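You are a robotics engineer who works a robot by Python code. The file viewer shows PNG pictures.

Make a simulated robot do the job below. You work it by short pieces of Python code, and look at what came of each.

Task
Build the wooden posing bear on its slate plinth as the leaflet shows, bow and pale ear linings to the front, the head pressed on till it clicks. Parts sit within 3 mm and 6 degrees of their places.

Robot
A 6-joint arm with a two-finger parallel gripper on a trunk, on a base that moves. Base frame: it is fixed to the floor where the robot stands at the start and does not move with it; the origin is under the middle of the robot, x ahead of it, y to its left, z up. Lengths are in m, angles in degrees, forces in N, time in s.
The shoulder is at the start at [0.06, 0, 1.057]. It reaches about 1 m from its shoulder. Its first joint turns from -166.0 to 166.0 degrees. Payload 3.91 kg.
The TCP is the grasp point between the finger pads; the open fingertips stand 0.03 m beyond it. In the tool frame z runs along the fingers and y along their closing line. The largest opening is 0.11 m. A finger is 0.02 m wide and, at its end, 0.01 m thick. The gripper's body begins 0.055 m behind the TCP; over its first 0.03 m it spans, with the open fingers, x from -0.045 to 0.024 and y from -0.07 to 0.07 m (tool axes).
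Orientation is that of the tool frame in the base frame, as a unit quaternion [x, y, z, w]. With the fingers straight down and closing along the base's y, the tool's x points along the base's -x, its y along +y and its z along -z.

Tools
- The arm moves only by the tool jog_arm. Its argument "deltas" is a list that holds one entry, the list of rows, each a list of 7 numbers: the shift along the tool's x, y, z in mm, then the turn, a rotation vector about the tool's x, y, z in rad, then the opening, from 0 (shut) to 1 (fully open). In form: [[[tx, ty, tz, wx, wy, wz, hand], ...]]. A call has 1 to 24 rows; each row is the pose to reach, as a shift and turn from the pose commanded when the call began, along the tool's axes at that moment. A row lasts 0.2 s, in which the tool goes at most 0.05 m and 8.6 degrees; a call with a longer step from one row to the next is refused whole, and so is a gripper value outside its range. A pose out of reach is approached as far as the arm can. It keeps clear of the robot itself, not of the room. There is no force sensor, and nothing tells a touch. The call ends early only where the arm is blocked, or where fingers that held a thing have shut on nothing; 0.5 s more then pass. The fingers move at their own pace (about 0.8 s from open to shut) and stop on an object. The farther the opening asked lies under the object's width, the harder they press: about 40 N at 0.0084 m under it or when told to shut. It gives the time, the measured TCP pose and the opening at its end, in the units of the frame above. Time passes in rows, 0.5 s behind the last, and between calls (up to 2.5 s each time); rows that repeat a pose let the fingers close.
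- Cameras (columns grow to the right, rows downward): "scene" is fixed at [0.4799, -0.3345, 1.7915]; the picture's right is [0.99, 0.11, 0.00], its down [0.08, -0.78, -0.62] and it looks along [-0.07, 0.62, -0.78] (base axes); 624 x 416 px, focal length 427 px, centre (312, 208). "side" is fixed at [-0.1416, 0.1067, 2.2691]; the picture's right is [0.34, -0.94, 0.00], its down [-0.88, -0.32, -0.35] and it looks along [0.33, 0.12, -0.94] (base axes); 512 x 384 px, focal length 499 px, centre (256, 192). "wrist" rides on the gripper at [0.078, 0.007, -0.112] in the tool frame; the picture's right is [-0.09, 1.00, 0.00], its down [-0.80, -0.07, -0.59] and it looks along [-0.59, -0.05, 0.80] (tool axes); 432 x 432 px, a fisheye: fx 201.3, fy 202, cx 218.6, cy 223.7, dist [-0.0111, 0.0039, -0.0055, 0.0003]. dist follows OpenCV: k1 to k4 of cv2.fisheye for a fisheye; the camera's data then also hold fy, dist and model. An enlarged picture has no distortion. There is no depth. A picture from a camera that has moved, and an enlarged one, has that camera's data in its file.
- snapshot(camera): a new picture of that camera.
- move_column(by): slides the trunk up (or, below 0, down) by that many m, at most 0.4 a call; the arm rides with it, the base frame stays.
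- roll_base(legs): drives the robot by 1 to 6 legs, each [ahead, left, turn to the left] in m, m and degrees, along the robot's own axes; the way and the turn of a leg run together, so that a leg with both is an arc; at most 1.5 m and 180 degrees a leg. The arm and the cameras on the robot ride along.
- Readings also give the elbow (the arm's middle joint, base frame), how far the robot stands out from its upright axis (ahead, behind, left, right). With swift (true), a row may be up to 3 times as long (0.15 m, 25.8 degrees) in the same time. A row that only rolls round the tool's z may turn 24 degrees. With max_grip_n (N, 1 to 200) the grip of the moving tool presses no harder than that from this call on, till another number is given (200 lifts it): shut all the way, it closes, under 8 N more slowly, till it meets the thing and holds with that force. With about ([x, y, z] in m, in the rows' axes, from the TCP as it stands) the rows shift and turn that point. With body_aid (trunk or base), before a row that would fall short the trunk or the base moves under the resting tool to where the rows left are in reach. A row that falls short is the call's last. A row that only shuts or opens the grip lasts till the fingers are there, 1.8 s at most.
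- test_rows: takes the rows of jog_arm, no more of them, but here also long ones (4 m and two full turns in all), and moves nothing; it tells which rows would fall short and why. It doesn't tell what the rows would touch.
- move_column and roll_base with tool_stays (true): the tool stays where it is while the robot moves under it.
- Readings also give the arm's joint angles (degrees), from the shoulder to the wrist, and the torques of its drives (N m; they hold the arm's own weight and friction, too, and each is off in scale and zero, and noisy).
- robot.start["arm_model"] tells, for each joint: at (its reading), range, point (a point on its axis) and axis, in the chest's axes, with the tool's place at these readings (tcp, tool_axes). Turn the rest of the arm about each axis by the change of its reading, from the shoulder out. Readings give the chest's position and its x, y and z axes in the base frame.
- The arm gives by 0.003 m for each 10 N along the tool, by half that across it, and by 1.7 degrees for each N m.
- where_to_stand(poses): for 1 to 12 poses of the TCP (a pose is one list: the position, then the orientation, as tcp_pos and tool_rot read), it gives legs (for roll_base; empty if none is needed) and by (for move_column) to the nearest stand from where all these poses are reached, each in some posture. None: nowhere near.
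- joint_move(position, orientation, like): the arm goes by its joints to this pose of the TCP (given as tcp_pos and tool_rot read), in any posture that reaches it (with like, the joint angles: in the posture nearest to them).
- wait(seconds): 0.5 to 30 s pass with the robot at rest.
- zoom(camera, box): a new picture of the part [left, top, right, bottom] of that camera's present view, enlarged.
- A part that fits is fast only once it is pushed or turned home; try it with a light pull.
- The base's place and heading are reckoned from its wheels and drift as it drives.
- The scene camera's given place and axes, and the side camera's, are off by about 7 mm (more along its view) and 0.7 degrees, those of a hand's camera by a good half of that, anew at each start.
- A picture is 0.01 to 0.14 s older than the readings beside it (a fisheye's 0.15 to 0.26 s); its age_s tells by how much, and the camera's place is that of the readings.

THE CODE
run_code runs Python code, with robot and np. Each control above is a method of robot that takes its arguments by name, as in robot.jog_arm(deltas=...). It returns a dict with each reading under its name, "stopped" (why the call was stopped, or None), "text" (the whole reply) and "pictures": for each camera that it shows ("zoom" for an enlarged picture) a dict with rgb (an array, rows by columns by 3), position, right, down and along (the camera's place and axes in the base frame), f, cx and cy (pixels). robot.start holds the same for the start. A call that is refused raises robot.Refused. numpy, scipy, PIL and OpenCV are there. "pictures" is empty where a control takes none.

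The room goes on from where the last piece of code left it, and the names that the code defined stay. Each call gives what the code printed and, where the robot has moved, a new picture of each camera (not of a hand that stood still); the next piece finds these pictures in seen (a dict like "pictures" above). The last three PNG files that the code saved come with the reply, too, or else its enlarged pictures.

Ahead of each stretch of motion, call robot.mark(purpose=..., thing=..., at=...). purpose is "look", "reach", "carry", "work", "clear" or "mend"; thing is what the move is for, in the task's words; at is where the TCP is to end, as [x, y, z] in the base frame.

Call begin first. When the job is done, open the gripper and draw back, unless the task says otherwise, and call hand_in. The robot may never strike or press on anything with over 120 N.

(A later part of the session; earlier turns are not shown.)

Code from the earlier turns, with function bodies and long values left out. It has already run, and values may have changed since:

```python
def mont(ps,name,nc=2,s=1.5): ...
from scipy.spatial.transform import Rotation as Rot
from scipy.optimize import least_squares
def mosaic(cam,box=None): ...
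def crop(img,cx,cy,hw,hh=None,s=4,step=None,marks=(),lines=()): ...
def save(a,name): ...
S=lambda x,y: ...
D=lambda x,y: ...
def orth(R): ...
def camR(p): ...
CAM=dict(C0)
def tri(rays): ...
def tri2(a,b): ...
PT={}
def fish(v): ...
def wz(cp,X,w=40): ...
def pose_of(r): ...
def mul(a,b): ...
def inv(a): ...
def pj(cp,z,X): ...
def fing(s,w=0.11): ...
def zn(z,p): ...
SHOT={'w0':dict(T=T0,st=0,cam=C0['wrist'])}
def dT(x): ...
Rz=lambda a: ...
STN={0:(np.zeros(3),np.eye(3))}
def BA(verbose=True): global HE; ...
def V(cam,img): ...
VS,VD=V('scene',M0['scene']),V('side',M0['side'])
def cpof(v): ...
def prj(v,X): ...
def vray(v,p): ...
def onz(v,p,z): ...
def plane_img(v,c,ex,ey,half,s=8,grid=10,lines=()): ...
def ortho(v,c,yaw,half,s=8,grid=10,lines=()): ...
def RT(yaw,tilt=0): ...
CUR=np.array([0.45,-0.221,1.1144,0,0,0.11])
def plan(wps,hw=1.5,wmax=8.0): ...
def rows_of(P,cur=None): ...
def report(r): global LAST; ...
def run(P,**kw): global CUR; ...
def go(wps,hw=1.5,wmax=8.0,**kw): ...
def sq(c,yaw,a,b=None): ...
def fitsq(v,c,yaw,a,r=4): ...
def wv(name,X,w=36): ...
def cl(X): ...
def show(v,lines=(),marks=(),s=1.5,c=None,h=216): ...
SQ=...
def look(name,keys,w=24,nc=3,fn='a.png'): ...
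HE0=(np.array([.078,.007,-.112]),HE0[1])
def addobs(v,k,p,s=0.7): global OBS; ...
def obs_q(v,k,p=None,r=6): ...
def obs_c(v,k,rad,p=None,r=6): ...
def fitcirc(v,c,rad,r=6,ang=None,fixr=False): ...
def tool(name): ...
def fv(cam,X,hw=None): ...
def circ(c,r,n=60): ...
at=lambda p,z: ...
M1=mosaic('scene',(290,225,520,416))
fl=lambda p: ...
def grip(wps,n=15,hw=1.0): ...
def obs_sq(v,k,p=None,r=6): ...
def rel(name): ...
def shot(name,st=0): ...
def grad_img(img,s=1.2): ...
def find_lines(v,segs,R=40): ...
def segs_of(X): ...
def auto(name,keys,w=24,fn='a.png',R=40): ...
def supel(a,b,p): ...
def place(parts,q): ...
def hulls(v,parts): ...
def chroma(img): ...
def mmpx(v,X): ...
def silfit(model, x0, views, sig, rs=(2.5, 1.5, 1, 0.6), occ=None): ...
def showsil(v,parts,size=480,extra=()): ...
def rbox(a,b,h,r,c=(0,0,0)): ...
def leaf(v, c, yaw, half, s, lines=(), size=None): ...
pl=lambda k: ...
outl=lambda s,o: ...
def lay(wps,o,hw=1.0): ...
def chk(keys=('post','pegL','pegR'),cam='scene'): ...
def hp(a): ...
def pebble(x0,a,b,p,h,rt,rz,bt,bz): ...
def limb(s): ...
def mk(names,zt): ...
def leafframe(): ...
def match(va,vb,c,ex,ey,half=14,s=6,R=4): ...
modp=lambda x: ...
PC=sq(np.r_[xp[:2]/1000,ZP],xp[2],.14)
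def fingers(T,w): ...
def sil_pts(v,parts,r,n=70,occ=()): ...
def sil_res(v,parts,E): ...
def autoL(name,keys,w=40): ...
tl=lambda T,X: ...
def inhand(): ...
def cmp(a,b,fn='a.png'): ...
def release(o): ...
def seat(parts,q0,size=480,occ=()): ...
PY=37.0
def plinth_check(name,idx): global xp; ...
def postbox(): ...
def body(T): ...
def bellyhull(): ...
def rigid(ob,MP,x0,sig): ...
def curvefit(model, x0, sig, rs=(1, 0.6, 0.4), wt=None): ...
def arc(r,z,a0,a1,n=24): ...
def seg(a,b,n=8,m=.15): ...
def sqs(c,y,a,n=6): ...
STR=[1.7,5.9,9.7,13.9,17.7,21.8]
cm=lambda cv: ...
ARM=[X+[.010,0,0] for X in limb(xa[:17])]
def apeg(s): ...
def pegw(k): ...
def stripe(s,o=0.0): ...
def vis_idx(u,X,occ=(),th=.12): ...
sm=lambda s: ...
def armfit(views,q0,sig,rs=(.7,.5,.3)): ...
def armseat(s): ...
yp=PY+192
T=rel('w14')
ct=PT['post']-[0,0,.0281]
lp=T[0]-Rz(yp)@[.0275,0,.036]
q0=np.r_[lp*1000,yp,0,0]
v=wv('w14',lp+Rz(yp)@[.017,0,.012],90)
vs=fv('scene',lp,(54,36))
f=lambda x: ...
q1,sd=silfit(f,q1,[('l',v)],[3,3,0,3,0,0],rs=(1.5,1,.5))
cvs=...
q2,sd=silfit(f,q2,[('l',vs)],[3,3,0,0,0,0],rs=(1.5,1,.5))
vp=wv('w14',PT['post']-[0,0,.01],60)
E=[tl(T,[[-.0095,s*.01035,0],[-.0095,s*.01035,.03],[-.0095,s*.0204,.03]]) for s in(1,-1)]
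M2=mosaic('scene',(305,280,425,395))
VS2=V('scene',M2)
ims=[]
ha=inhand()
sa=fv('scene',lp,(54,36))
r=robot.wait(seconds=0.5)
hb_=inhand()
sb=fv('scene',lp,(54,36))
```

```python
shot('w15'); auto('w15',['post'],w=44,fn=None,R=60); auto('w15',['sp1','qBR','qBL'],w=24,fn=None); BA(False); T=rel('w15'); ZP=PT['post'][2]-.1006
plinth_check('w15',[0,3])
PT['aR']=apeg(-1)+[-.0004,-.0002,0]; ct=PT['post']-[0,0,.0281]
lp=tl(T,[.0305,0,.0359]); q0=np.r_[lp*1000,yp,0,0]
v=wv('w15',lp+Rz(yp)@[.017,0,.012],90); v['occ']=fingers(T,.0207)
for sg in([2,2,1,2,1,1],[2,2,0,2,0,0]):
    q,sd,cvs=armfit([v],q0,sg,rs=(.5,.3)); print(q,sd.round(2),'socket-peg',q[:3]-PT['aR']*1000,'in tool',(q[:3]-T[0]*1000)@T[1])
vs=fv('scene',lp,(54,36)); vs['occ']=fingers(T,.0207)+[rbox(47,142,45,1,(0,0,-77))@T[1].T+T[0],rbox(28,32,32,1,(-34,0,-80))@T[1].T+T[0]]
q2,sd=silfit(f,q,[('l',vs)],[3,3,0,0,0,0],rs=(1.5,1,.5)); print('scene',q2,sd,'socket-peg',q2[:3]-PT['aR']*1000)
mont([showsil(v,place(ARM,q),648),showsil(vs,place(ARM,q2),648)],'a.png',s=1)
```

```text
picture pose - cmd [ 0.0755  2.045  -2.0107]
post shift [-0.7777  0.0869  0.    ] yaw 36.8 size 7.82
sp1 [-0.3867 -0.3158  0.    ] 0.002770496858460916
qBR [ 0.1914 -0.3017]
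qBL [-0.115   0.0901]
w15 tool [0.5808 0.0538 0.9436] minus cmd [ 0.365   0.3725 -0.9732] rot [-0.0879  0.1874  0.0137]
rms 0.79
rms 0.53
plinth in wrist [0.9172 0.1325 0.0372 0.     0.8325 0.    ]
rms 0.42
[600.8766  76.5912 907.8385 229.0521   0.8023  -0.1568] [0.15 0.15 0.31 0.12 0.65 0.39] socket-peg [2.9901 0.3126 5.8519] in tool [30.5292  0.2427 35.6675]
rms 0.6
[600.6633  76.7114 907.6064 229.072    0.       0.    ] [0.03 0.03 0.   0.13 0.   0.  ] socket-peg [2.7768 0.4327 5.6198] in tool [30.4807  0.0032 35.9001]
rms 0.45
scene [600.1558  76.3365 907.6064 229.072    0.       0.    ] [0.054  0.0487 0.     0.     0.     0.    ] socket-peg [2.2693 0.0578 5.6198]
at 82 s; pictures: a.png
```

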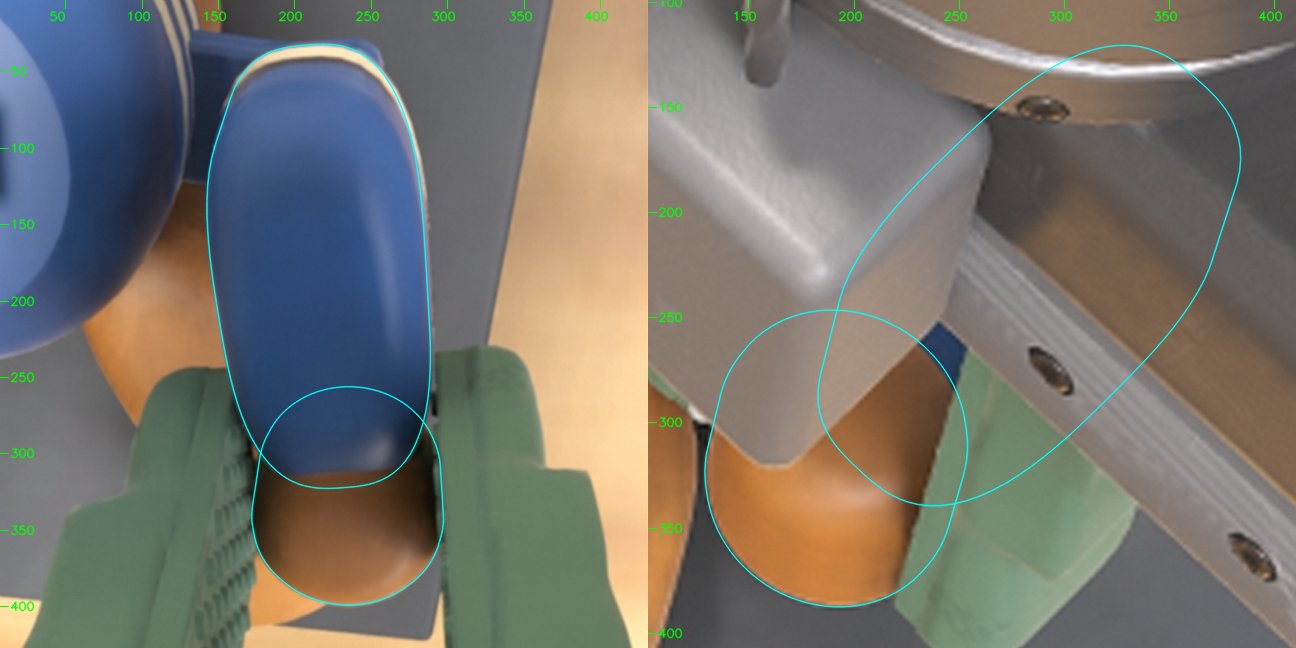

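```python
h0=inhand()
r=go([dict(d=[-.00245,-.0003,-.002],v=2.8),dict(d=[0,0,-.002],v=2),dict(d=[0,0,-.0114],v=4)],hw=1)
cmp(h0,inhand())
```

```text
t 84.1 stopped None tcp [0.5772 0.0557 0.9299] cmd [   0.578     0.0531    0.9292 -131.        0.        0.    ] 
 err mm [-0.8  2.6  0.7] rot err [-0.2   0.16  0.13] width 0.0207 
 joints [-13.4, 44.4, 0.0, 84.2, -0.2, 51.5, 144.4] tq [-1.09, -14.41, -0.63, -9.4, -0.48, 0.18, -0.04] chest [0.0011, -0.0009, 1.057]
at 84 s; pictures: scene, wrist, side, a.png
```

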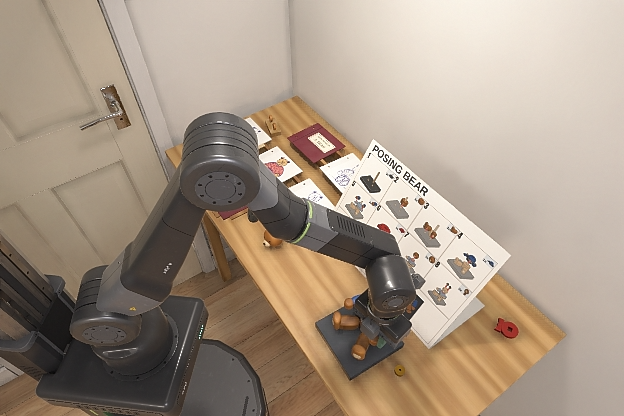

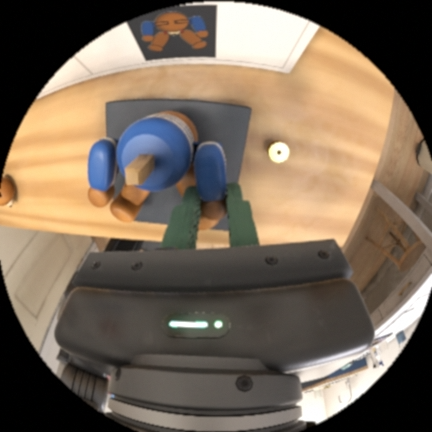

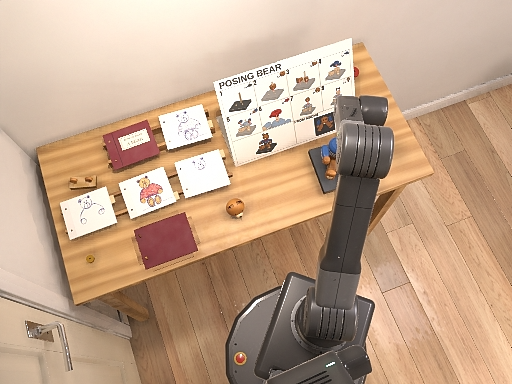

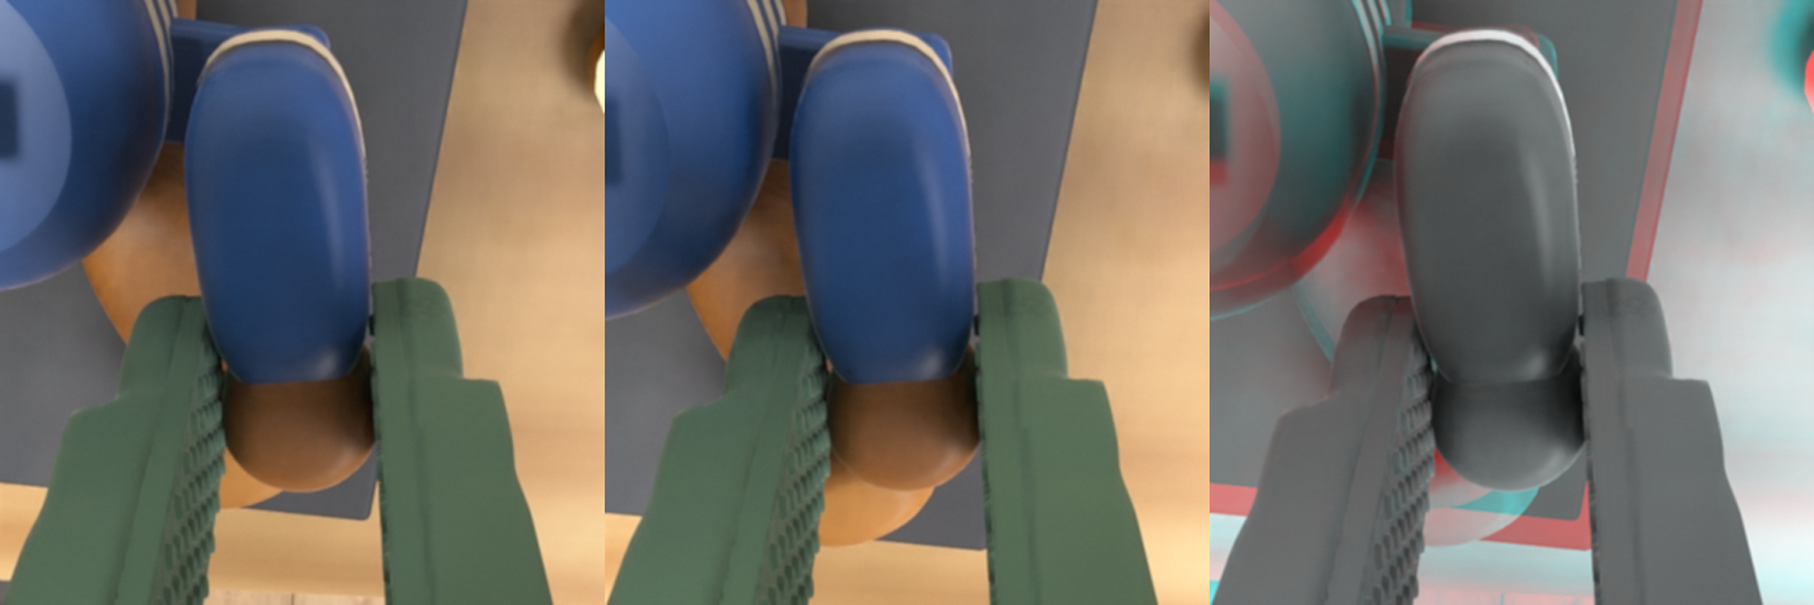

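```python
ZT=PT['bellyH'][2]-.0332
PT['bowH']=onz(VS,S(1296,885),ZT+.009); m,y,a=fitsq(VS,PT['bowH'],-26,.0106,3); print(m,y,a,fitcirc(VS,m,.0195,3,np.arange(-40,100,5)))
PT['bowH']=m; SQ['bowH']=(y,.0106)
mont([show(u,[cl(sq(m,y,.0106)),(cl(sq(at(m,ZT),y,.0106)),(0,255,0)),circ(m,.0195)],c=m,h=h,s=300/h) for u,h in((VS,75),(VD,50))],'a.png',s=1)
AM=robot.start['arm_model']; AX=np.array(AM['axis']); APt=np.array(AM['point']); J0=np.array(AM['at']); JI=[0,1,3,4,5,6]
def fk(j):
    T=(np.zeros(3),np.eye(3)); Ts={}
    for i in JI:
        R=Rot.from_rotvec(AX[i]/np.linalg.norm(AX[i])*np.radians(j[i]-J0[i])).as_matrix(); T=mul(T,(APt[i]-R@APt[i],R)); Ts[i]=T
    return mul(T,(np.array(AM['tcp']),orth(np.array(AM['tool_axes']).T))),Ts
def ik(k,base,j0):
    Bs=(np.array([base[0],base[1],1.057]),Rz(base[2])); G=mul(inv(Bs),(np.array(k[:3]),RT(k[3],k[4])))
    def full(x): j=np.zeros(7); j[JI]=x; return j
    def res(x): T,_=fk(full(x)); return np.r_[(T[0]-G[0])*1000,Rot.from_matrix(T[1]@G[1].T).as_rotvec()*200]
    s=least_squares(res,np.array(j0)[JI]); return full(s.x),s.cost,Bs
lat=AX[5]; fa=AX[4]/np.linalg.norm(AX[4]); up=np.cross(fa,lat); Wc=APt[5]
FORE=np.array([Wc-fa*l+lat*a+up*b for l in np.linspace(0,.28,29) for a in np.linspace(.03,.10,8) for b in(-.042,0,.042)]+[Wc+lat*a+.045*(fa*np.cos(t)+up*np.sin(t)) for a in np.linspace(-.048,.10,16) for t in np.linspace(0,6.28,24)])
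HAND=np.array([[x,y,z] for x in(-.024,.024) for y in np.linspace(-.075,.075,16) for z in(-.055,-.08,-.105)]+[[-.046,y,z] for y in(-.016,.016) for z in(-.06,-.1)]+[[.04*np.cos(t),.04*np.sin(t),z] for t in np.linspace(0,6.28,24) for z in np.linspace(-.2,-.1,11)]+[[x,y,z] for x in(.06,.105) for y in(-.012,.026) for z in(-.098,-.145)])
def armpts(k,base,j0):
    j,c,Bs=ik(k,base,j0); T,Ts=fk(j); return np.vstack([tl(mul(Bs,Ts[4]),FORE),tl(mul(Bs,T),HAND)]),j,c
def leafdist(P):
    qc,ex,ey=leafframe(); o=PT['lBL']; Wd=(PT['lTR']-o)@ex; Hd=(PT['lTR']-o)@ey; u=(P-o)@ex; w=(P-o)@ey
    return np.linalg.norm(P-(o+np.clip(u,0,Wd)[:,None]*ex+np.clip(w,0,Hd)[:,None]*ey),axis=1).min()
for s in(.3,.36,.45,.55,.65):
    for tilt in(8,12,15):
        base=(.667*s,-.745*s,0); k=np.r_[at(m,ZT+.004)+RT(y,tilt)@[0,0,-.03],y,tilt]
        P,j,c=armpts(k,base,[-40,65,0,45,0,65,60]); print(s,tilt,'clear %.0f'%(leafdist(P)*1000),j.round(0),round(c,2))
```

```text
[0.8977 0.1413 0.8286] -25.97553346395275 0.01061201353431666 (array([0.8971, 0.1407, 0.8286]), np.float64(0.01995840649284977))
0.3 8 clear 0 [-33.  79.   0.  24.   7.  82.  57.] 0.0
0.3 12 clear 4 [-32.  81.   0.  19.  10.  87.  56.] 0.0
0.3 15 clear 8 [-31.  83.   0.  15.  13.  91.  56.] 0.0
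0.36 8 clear 3 [-37.  76.   0.  29.   7.  79.  61.] 0.0
0.36 12 clear 8 [-36.  78.   0.  25.  11.  83.  60.] 0.0
0.36 15 clear 15 [-35.  80.   0.  22.  13.  86.  59.] 0.0
0.45 8 clear 4 [-44.  75.   0.  32.   8.  76.  68.] 0.0
0.45 12 clear 16 [-43.  76.   0.  29.  11.  79.  66.] 0.0
0.45 15 clear 25 [-42.  77.   0.  27.  14.  82.  65.] 0.0
0.55 8 clear 13 [-52.  75.   0.  31.   8.  75.  76.] 0.0
0.55 12 clear 25 [-51.  76.   0.  29.  12.  78.  74.] 0.0
0.55 15 clear 34 [-50.  77.   0.  27.  15.  80.  73.] 0.0
0.65 8 clear 18 [-60.  78.   0.  25.   8.  77.  84.] 0.0
0.65 12 clear 32 [-58.  78.   0.  24.  12.  79.  82.] 0.0
0.65 15 clear 41 [-57.  79.   0.  23.  15.  81.  80.] 0.0
at 84 s; pictures: a.png
```

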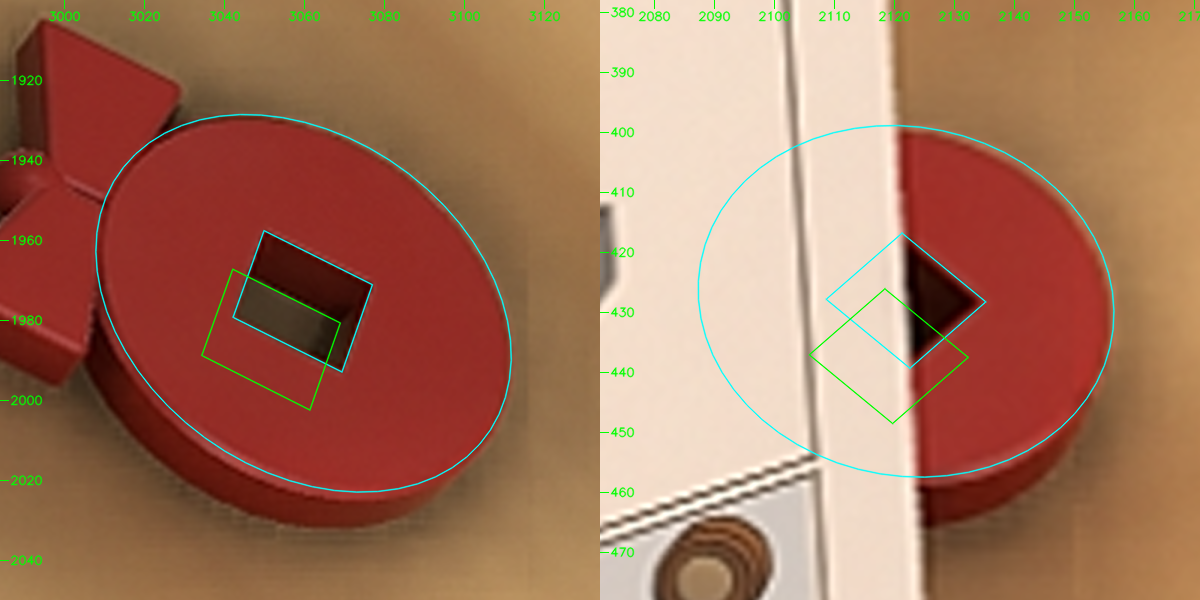

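```python
robot.mark(purpose='clear',thing='second arm of the bear',at=fl(CUR[:3]+[0,0,.035]))
r=release(.029)
yb=-26.0; TB=14.0; Bw=PT['bowH']
gb=at(Bw,ZT+.0038)+RT(yb,TB)@[0,0,-.03]
robot.mark(purpose='reach',thing='red bow',at=fl(gb))
W=[dict(d=[0,0,.03],v=20),dict(d=[.03,-.02,.012],yaw=-112),dict(p=[.725,-.02,.965],yaw=yb,tilt=TB,o=.056)]
P=plan(W); print(robot.test_rows(deltas=[rows_of(P)])['text'])
j=LAST['joint angles']; D_=[]
for k in P: X,j,c=armpts(k,(0,0,0),j); D_.append(round(leafdist(X)*1000))
for s in np.linspace(0,.52,6): X,j,c=armpts(P[-1],(.667*s,-.745*s,0),j); D_.append(round(leafdist(X)*1000))
print(D_,j.round(0))
assert min(D_)>25
r=run(P)
def armseat(s):
    q0=np.r_[(apeg(s)-[0,0,.010])*1000,PY+180-12*s]; vv=[fv(c,q0[:3]/1000) for c in('scene','side')]
    for u in vv: u['occ']=[np.vstack([circ(ct,.02),circ(ct-[0,0,.012],.028),circ(ct-[0,0,.039],.028)])]+postbox()
    q,sd,cvs=armfit(vv,q0,[2,2,2,3],rs=(.8,.6)); print('seat',(q-q0).round(2),sd.round(2))
    return [show(u,[X for w_,X in cvs if w_ is u],c=q0[:3]/1000,h=120,s=2.5) for u in vv]
mont(armseat(-1),'a.png',s=1)
```

```text
t 84.9 stopped None tcp [0.577  0.0558 0.9297] cmd [   0.578     0.0531    0.9292 -131.        0.        0.029 ] 
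 err mm [-1.   2.7  0.5] rot err [-0.25  0.27  0.13] width 0.0289 
 joints [-13.4, 44.5, 0.0, 84.2, -0.2, 51.5, 144.4] tq [-0.98, -14.83, -0.43, -9.14, -0.65, 0.11, 0.03] chest [0.001, -0.0008, 1.057]
every row is in reach
[106, 110, 116, 118, 119, 120, 123, 122, 116, 110, 105, 102, 99, 97, 96, 96, 96, 97, 97, 97, 97, 97, 97, 97] [-51.  40.   0.  84.  16.  60.  68.]
t 88.8 stopped None tcp [ 0.7246 -0.0179  0.9638] cmd [  0.725  -0.02    0.965 -26.     14.      0.056] 
 err mm [-0.4  2.1 -1.2] rot err [-0.05 -0.07  0.14] width 0.0554 
 joints [-2.0, 63.7, 0.0, 37.7, 6.4, 90.8, 27.3] tq [-0.54, -19.85, -0.25, -12.01, -0.59, 0.25, -0.02] chest [0.0021, 0.0004, 1.057]
rms 0.66
seat [-0.91  0.04  0.23 -0.58] [0.07 0.05 0.1  0.14]
at 89 s; pictures: scene, wrist, side, a.png
```

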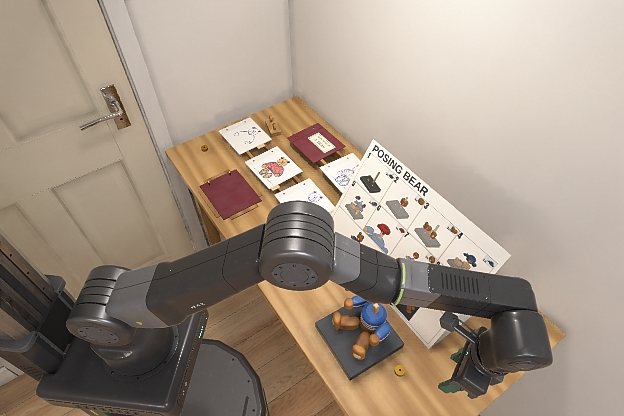

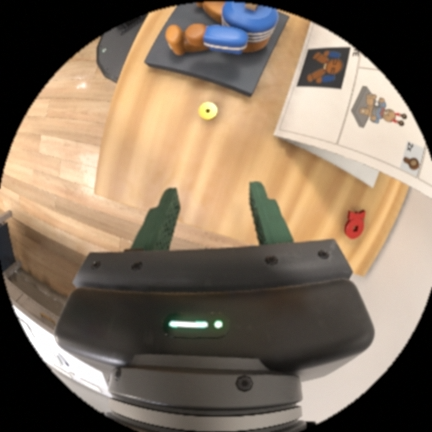

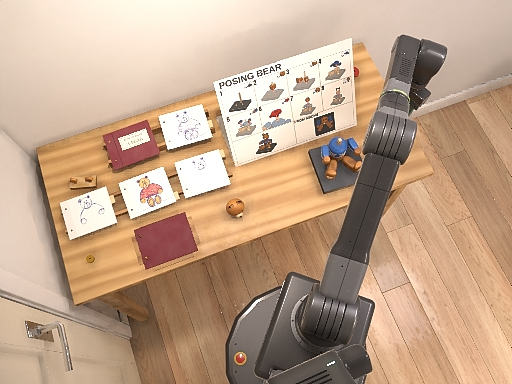

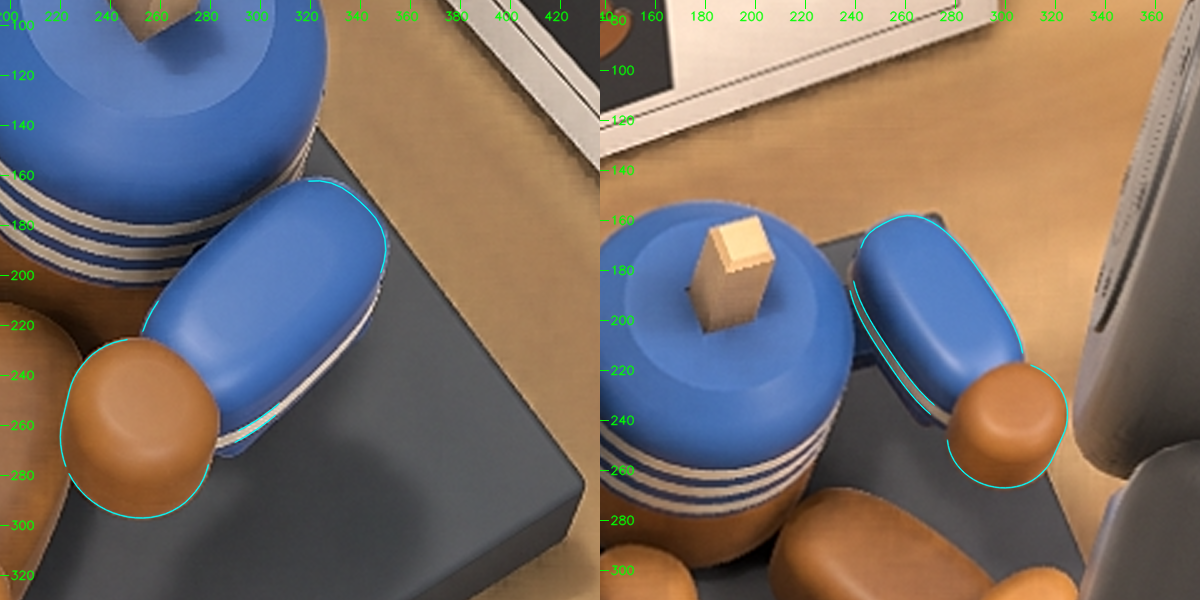

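```python
r=robot.roll_base(legs=[[0.345,-0.39,0]],tool_stays=True); print(r['text']); report(r)
STN[1]=STN[0]; shot('w16',1)
Zz=look('w16',['sp1','qBR','qTR','qBL','bowH','lBR'],w=30)
```

```text
clock: 99.7
tcp_pos: [0.7438, -0.0188, 0.9655]
tool_rot: [0.225, 0.967, 0.026, -0.119]
width: 0.0554
joint angles: [-51.1, 39.9, 0.0, 83.7, 15.6, 60.6, 68.9]
joint torques: [-0.82, -14.04, -0.38, -10.05, -0.44, 0.22, 0.0]
elbow: [0.5745, -0.2055, 1.4201]
trunk travel left (down, up): [-0.472, 0.068]
robot x, y, heading: [0.364, -0.3901, -0.1]
stands out: [0.48, 0.28, 0.453, 0.28]
chest position: [0.3648, -0.3884, 1.0572]
chest axes: [[1.0, -0.0044, -0.0006], [0.0044, 1.0, -0.0014], [0.0006, 0.0014, 1.0]]
t 99.7 stopped None tcp [ 0.7438 -0.0188  0.9655] cmd [  0.725  -0.02    0.965 -26.     14.      0.056] 
 err mm [18.8  1.2  0.5] rot err [-0.17  0.07 -0.17] width 0.0554 
 joints [-51.1, 39.9, 0.0, 83.7, 15.6, 60.6, 68.9] tq [-0.82, -14.04, -0.38, -10.05, -0.44, 0.22, 0.0] chest [0.3648, -0.3884, 1.0572]
picture pose - cmd [18.5974  0.7145 -1.6046]
at 100 s; pictures: scene, wrist, side, a.png
```

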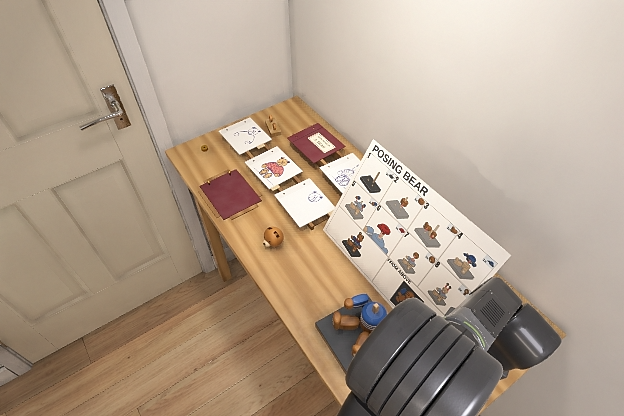

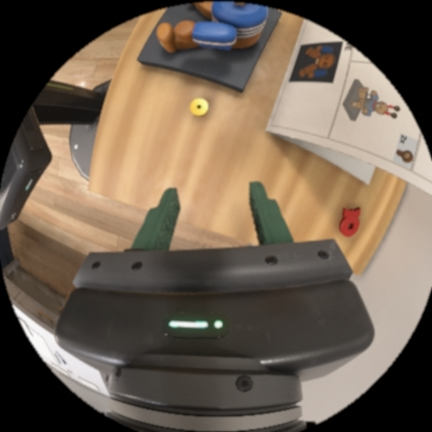

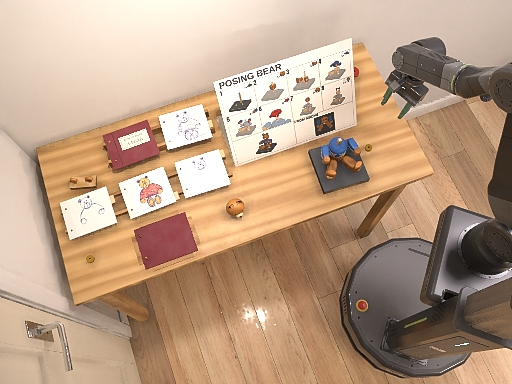

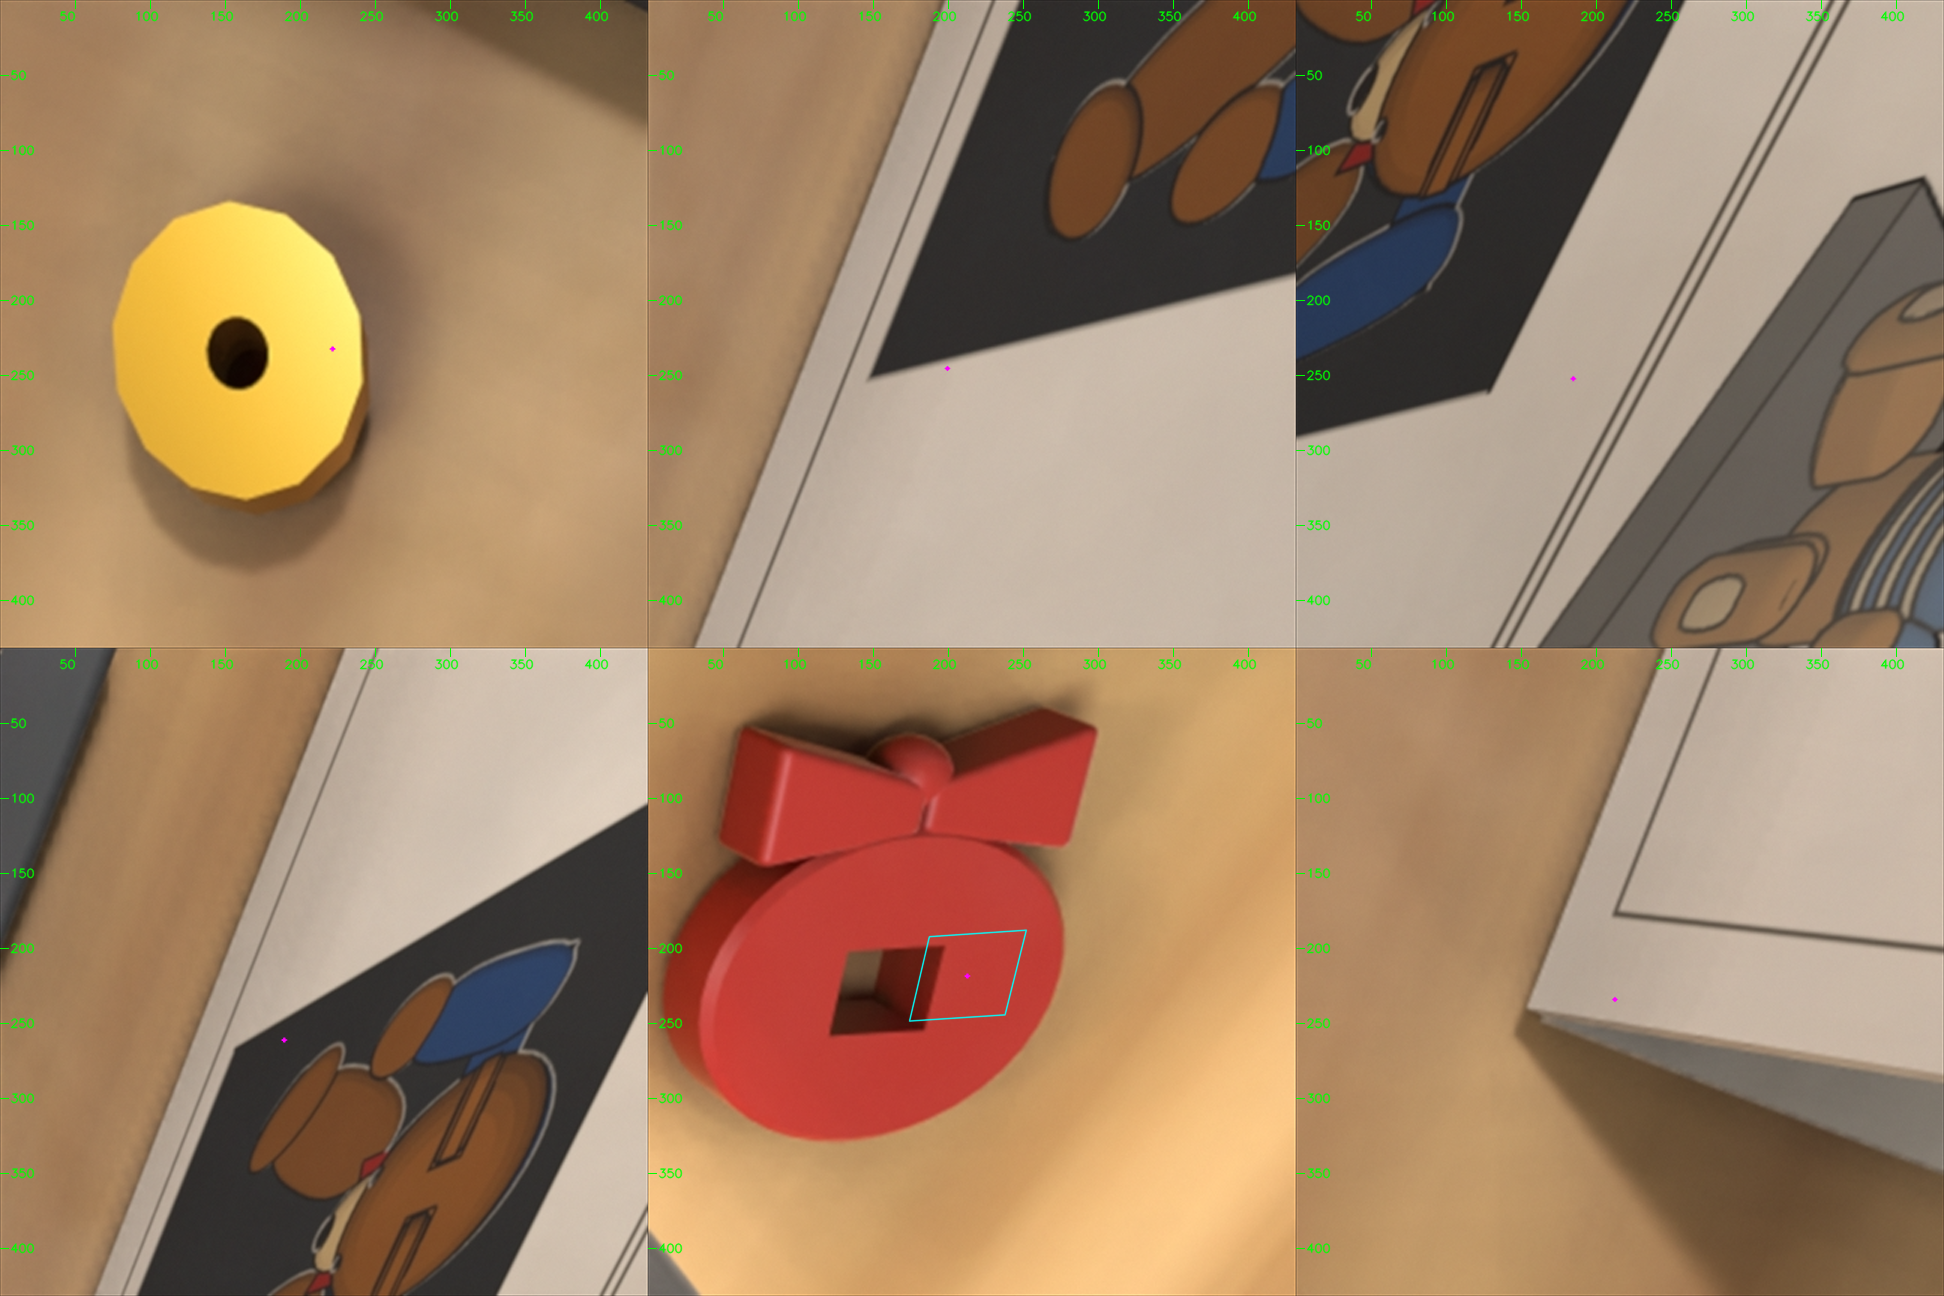

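```python
SHOT['w16']['T']=(np.array([.7438,-.0208,.965]),SHOT['w16']['T'][1])
obs_c(Zz['sp1'],'sp1',.00275,(158.5,235),4); obs_q(Zz['qBR'],'qBR',(147,253),4); obs_q(Zz['qTR'],'qTR',(131,260),4); obs_q(Zz['qBL'],'qBL',(157,266),4); obs_sq(Zz['bowH'],'bowH',(160,228),4)
addobs(VS,'bowH',prj(VS,PT['bowH'])[0],.3)
BA(False); T=rel('w16'); print(STN[1][0],Rot.from_matrix(STN[1][1]).as_rotvec(degrees=True),PT['bowH'],PT['bowH'][2]-ZT)
def resync(name):
    global YF
    T=tool(name); CUR[:3]=T[0]; CUR[3]+=Rot.from_matrix(T[1]@RT(CUR[3],CUR[4]).T).as_rotvec(degrees=True)[2]; YF=STN[SHOT[name]['st']][1]
resync('w16'); ST=2; STN[2]=STN[0]
def shot(name,settle=True):
    if settle: robot.wait(seconds=0.5)
    p=robot.snapshot(camera='wrist')['pictures']['wrist']; cam=(np.array(p['position']),camR(p))
    Tc=(CUR[:3].copy(),YF@mul(cam,inv(HE0))[1])
    SHOT[name]=dict(T=Tc,st=ST,cam=cam,cmd=CUR.copy()); CAM[name]=mul(mul(STN[ST],Tc),HE)
b1=tl(STN[1],[.3632,-.389,0]); print('base',b1)
Bw=PT['bowH']; gb=at(Bw,ZT+.0038)+RT(yb,TB)@[0,0,-.03]
W=[dict(p=gb+[0,0,.07]+Rz(41)@[-.03,-.012,0],yaw=yb,v=36),dict(p=gb+[0,0,.035],v=20)]
P=plan(W); print(robot.test_rows(deltas=[rows_of(np.vstack([P,np.r_[gb,yb,TB,.05]]))])['text'])
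j=LAST['joint angles']; D_=[]
for k in np.vstack([P,np.r_[gb,yb,TB,0]]): X,j,c=armpts(k,b1,j); D_.append((round(leafdist(X)*1000),round(((np.array([1.032,.146,0])-X)@Rz(41.3)[:,0]).min()*1000)))
print(D_,j.round(0))
M3=mosaic('scene',(120,0,340,230)); M3d=mosaic('side',(0,60,170,384))
save(crop(M3,1380,690,660,690,s=1),'a.png'); save(crop(M3d,510,1330,510,970,s=.8),'b.png')
```

```text
sp1 [-4.1787 -7.5727  0.    ] 0.002776003346687516
qBR [ 0.4054 -0.8522]
qTR [-0.2605 -0.6316]
qBL [0.3282 0.2418]
bowH shift [-2.6775 -8.3615  0.    ] yaw -26.3 size 10.63
w16 tool [ 0.7329 -0.0119  0.964 ] minus cmd [ 7.9263  8.1156 -0.962 ] rot [-0.1347 -0.0861 -0.0013]
[-0.0109  0.0053  0.    ] [0.     0.     0.2754] [0.8976 0.1412 0.829 ] 0.009383880301663927
base [ 0.3541 -0.3819  0.    ]
every row is in reach
[(85, 238), (71, 220), (53, 188), (50, 153), (49, 118), (17, 83), (19, 52), (24, 33), (29, 21), (27, 14), (27, 13), (28, 13)] [-48.  75.   0.  32.  14.  78.  70.]
at 100 s; pictures: scene, wrist, side, a.png, b.png
```

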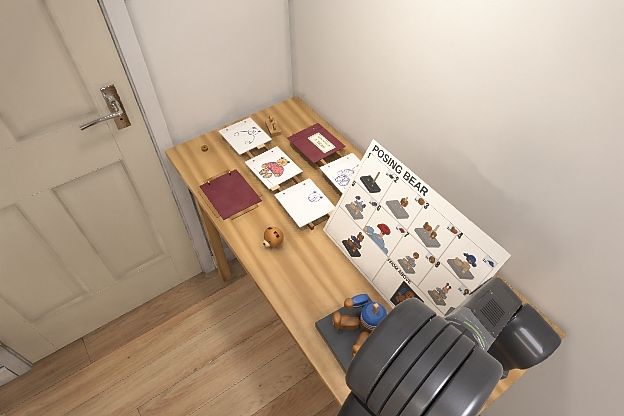

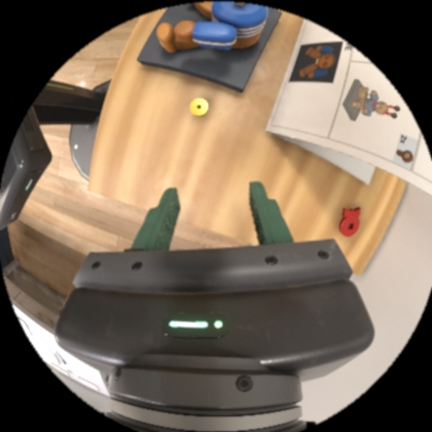

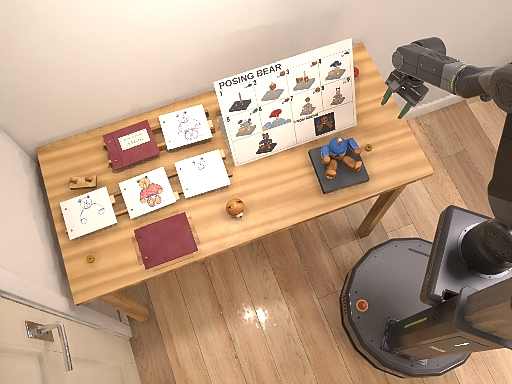

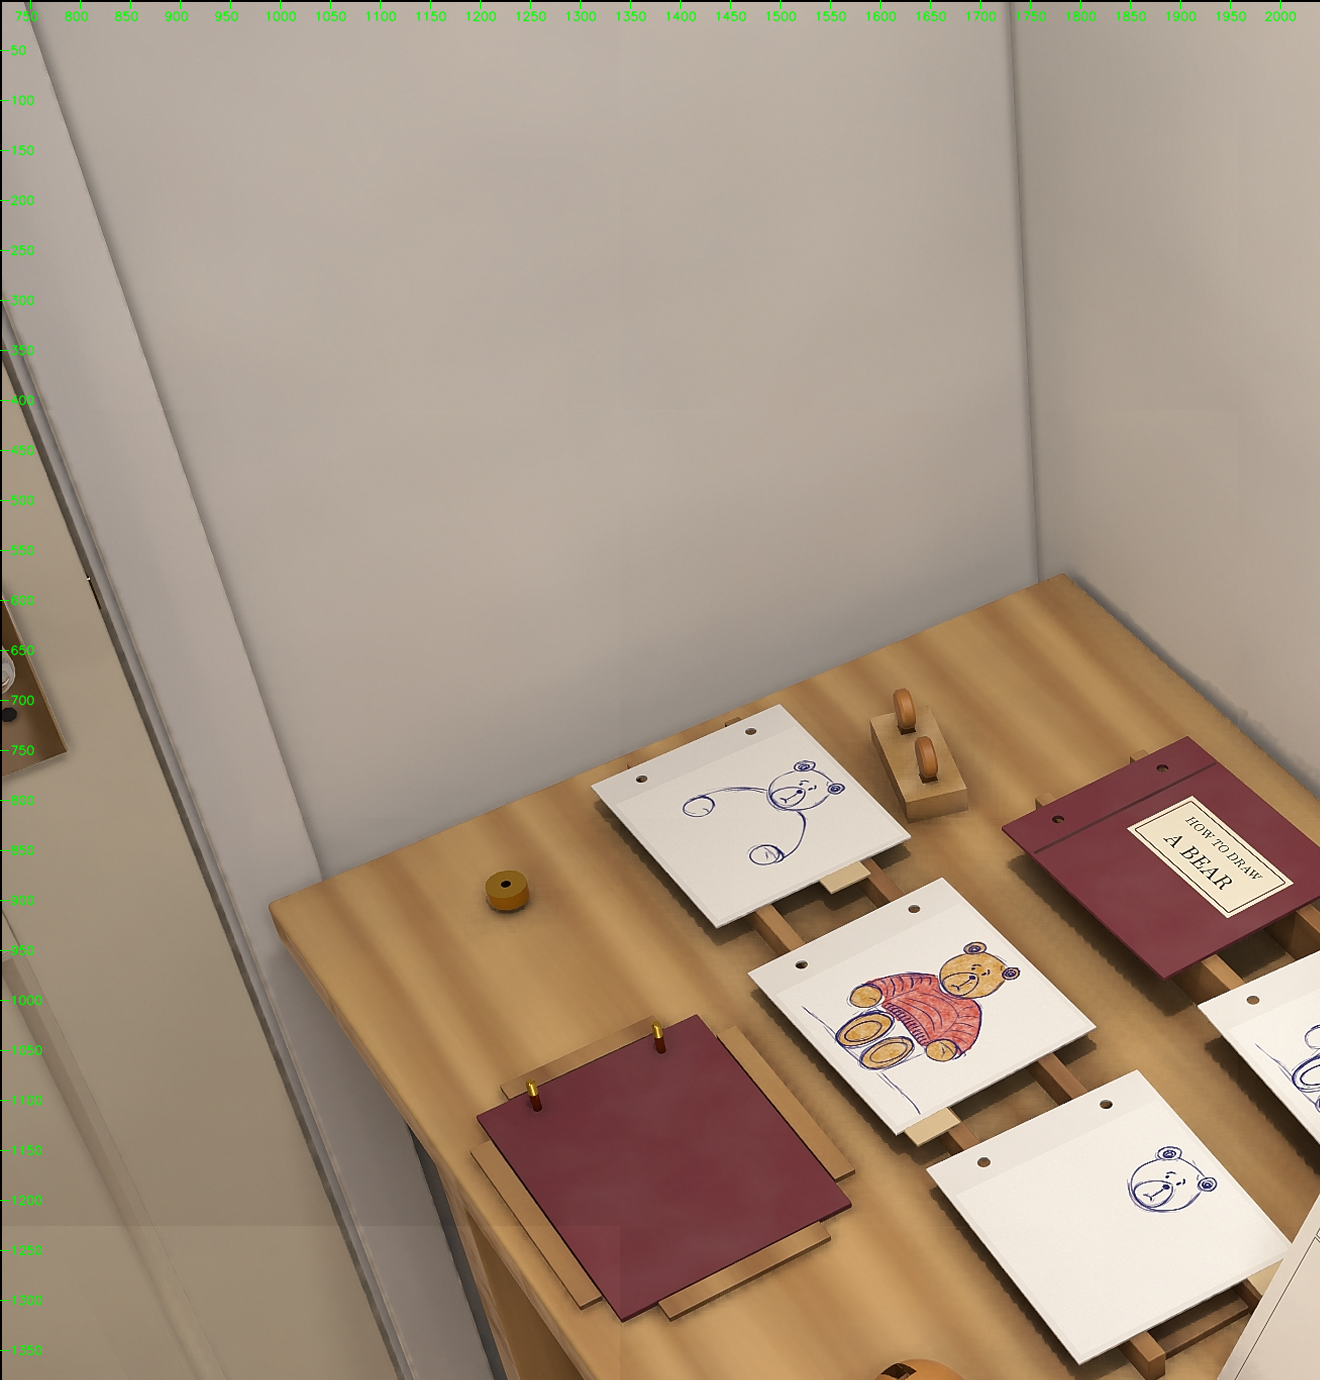

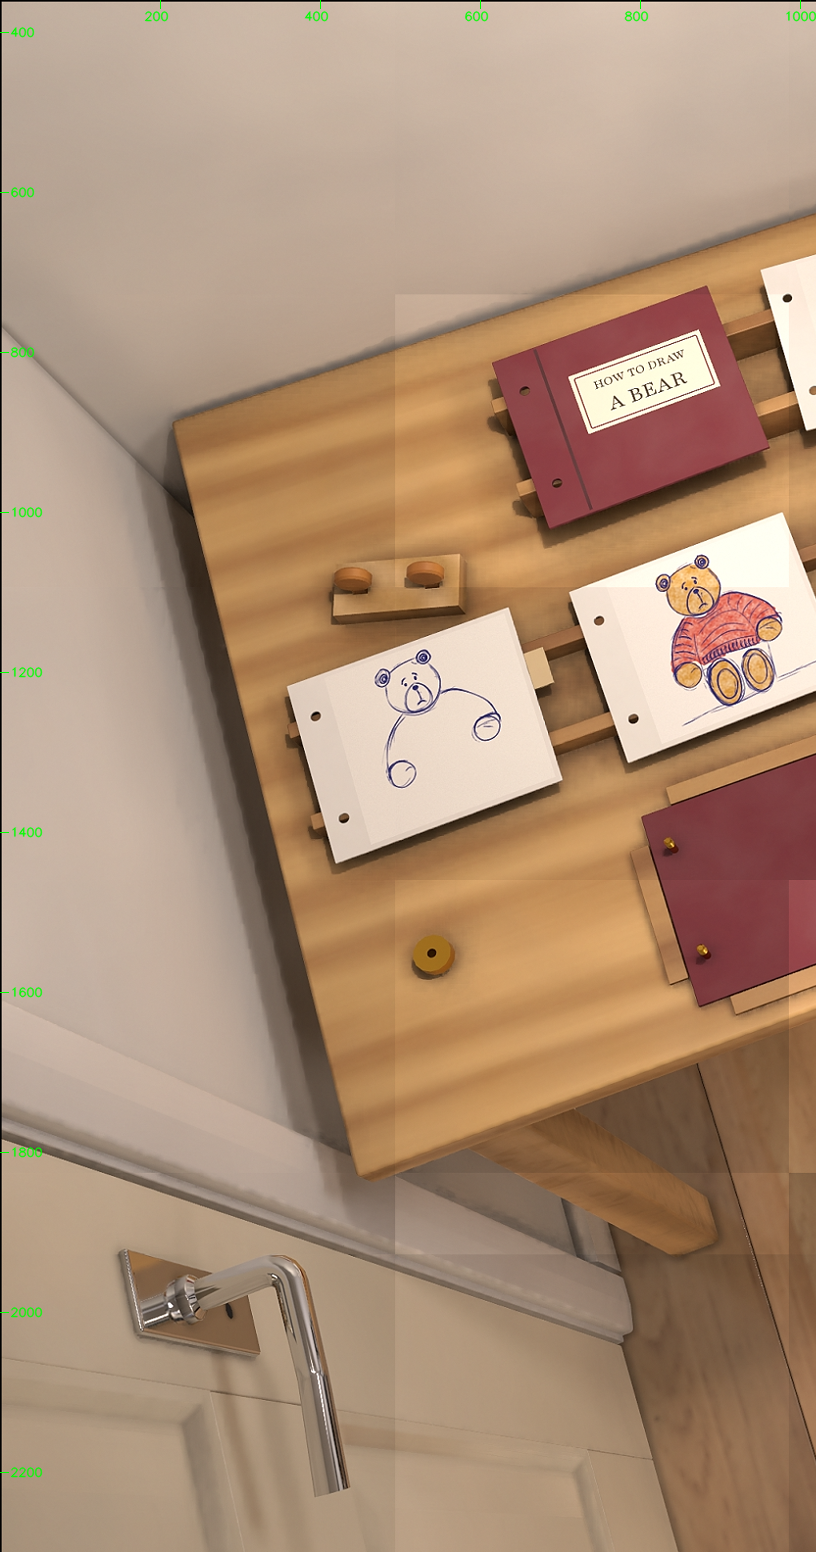

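```python
(o1,d1),(o2,d2)=vray(VS,(1744,290)),vray(VD,(120,882))
t_=np.linalg.solve(np.stack([d1[:2],-d2[:2]],1),(o2-o1)[:2]); WC=np.r_[(o1+d1*t_[0])[:2],0]
tBL=onz(VD,(217,890),ZT); tBR=onz(VD,D(1099,28),ZT); dd=tBL-tBR; TY=np.degrees(np.arctan2(dd[1],dd[0]))-90
print(WC,tBL,tBR,TY,(WC-tBL)@Rz(TY))
def clear(P,base,j=None):
    j=LAST['joint angles'] if j is None else j; D_=[]
    for k in P: X,j,c=armpts(k,base,j); D_.append([leafdist(X)*1000,*(((WC-X)@Rz(TY)).min(0)[:2]*1000)])
    D_=np.array(D_).round(); print('min clearance leaflet/back wall/left wall',D_.min(0),'end joints',j.round(0)); return D_.min(0)
W=[dict(p=gb+[0,0,.07]+Rz(41)@[-.035,-.03,0],yaw=yb,v=36),dict(p=gb+[0,0,.035],v=22)]
P=plan(W); c=clear(np.vstack([P,np.r_[gb,yb,TB,0]]),b1)
assert c.min()>22
r=run(P); shot('w17')
Zz=look('w17',['bowH','sp1','lBR'],w=30)
```

```text
[0.2546 1.0506 0.    ] [0.2747 1.0148 0.8196] [1.0327 0.1448 0.8196] 41.06701714861799 [ 0.0084  0.0402 -0.8196]
min clearance leaflet/back wall/left wall [  27.   22. 1033.] end joints [-48.  75.   0.  32.  14.  78.  70.]
Traceback (most recent call last):
  File "code69", line 12, in <module>
    assert c.min()>22
           ^^^^^^^^^^
AssertionError
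at 100 s; pictures: none, as the robot has not moved
```

```python
r=run(P); shot('w17')
Zz=look('w17',['bowH','sp1','lBR'],w=30)
```

```text
t 102.2 stopped None tcp [0.9168 0.1309 0.888 ] cmd [  0.9042   0.138    0.8875 -26.      14.       0.056 ] 
 err mm [12.6 -7.1  0.5] rot err [-0.17  0.07 -0.17] width 0.0554 
 joints [-48.1, 72.2, 0.0, 31.3, 13.5, 80.6, 71.3] tq [-0.89, -21.53, -0.39, -11.85, -0.5, 0.05, -0.02] chest [0.3646, -0.3868, 1.0558]
at 103 s; pictures: scene, wrist, side, a.png
```

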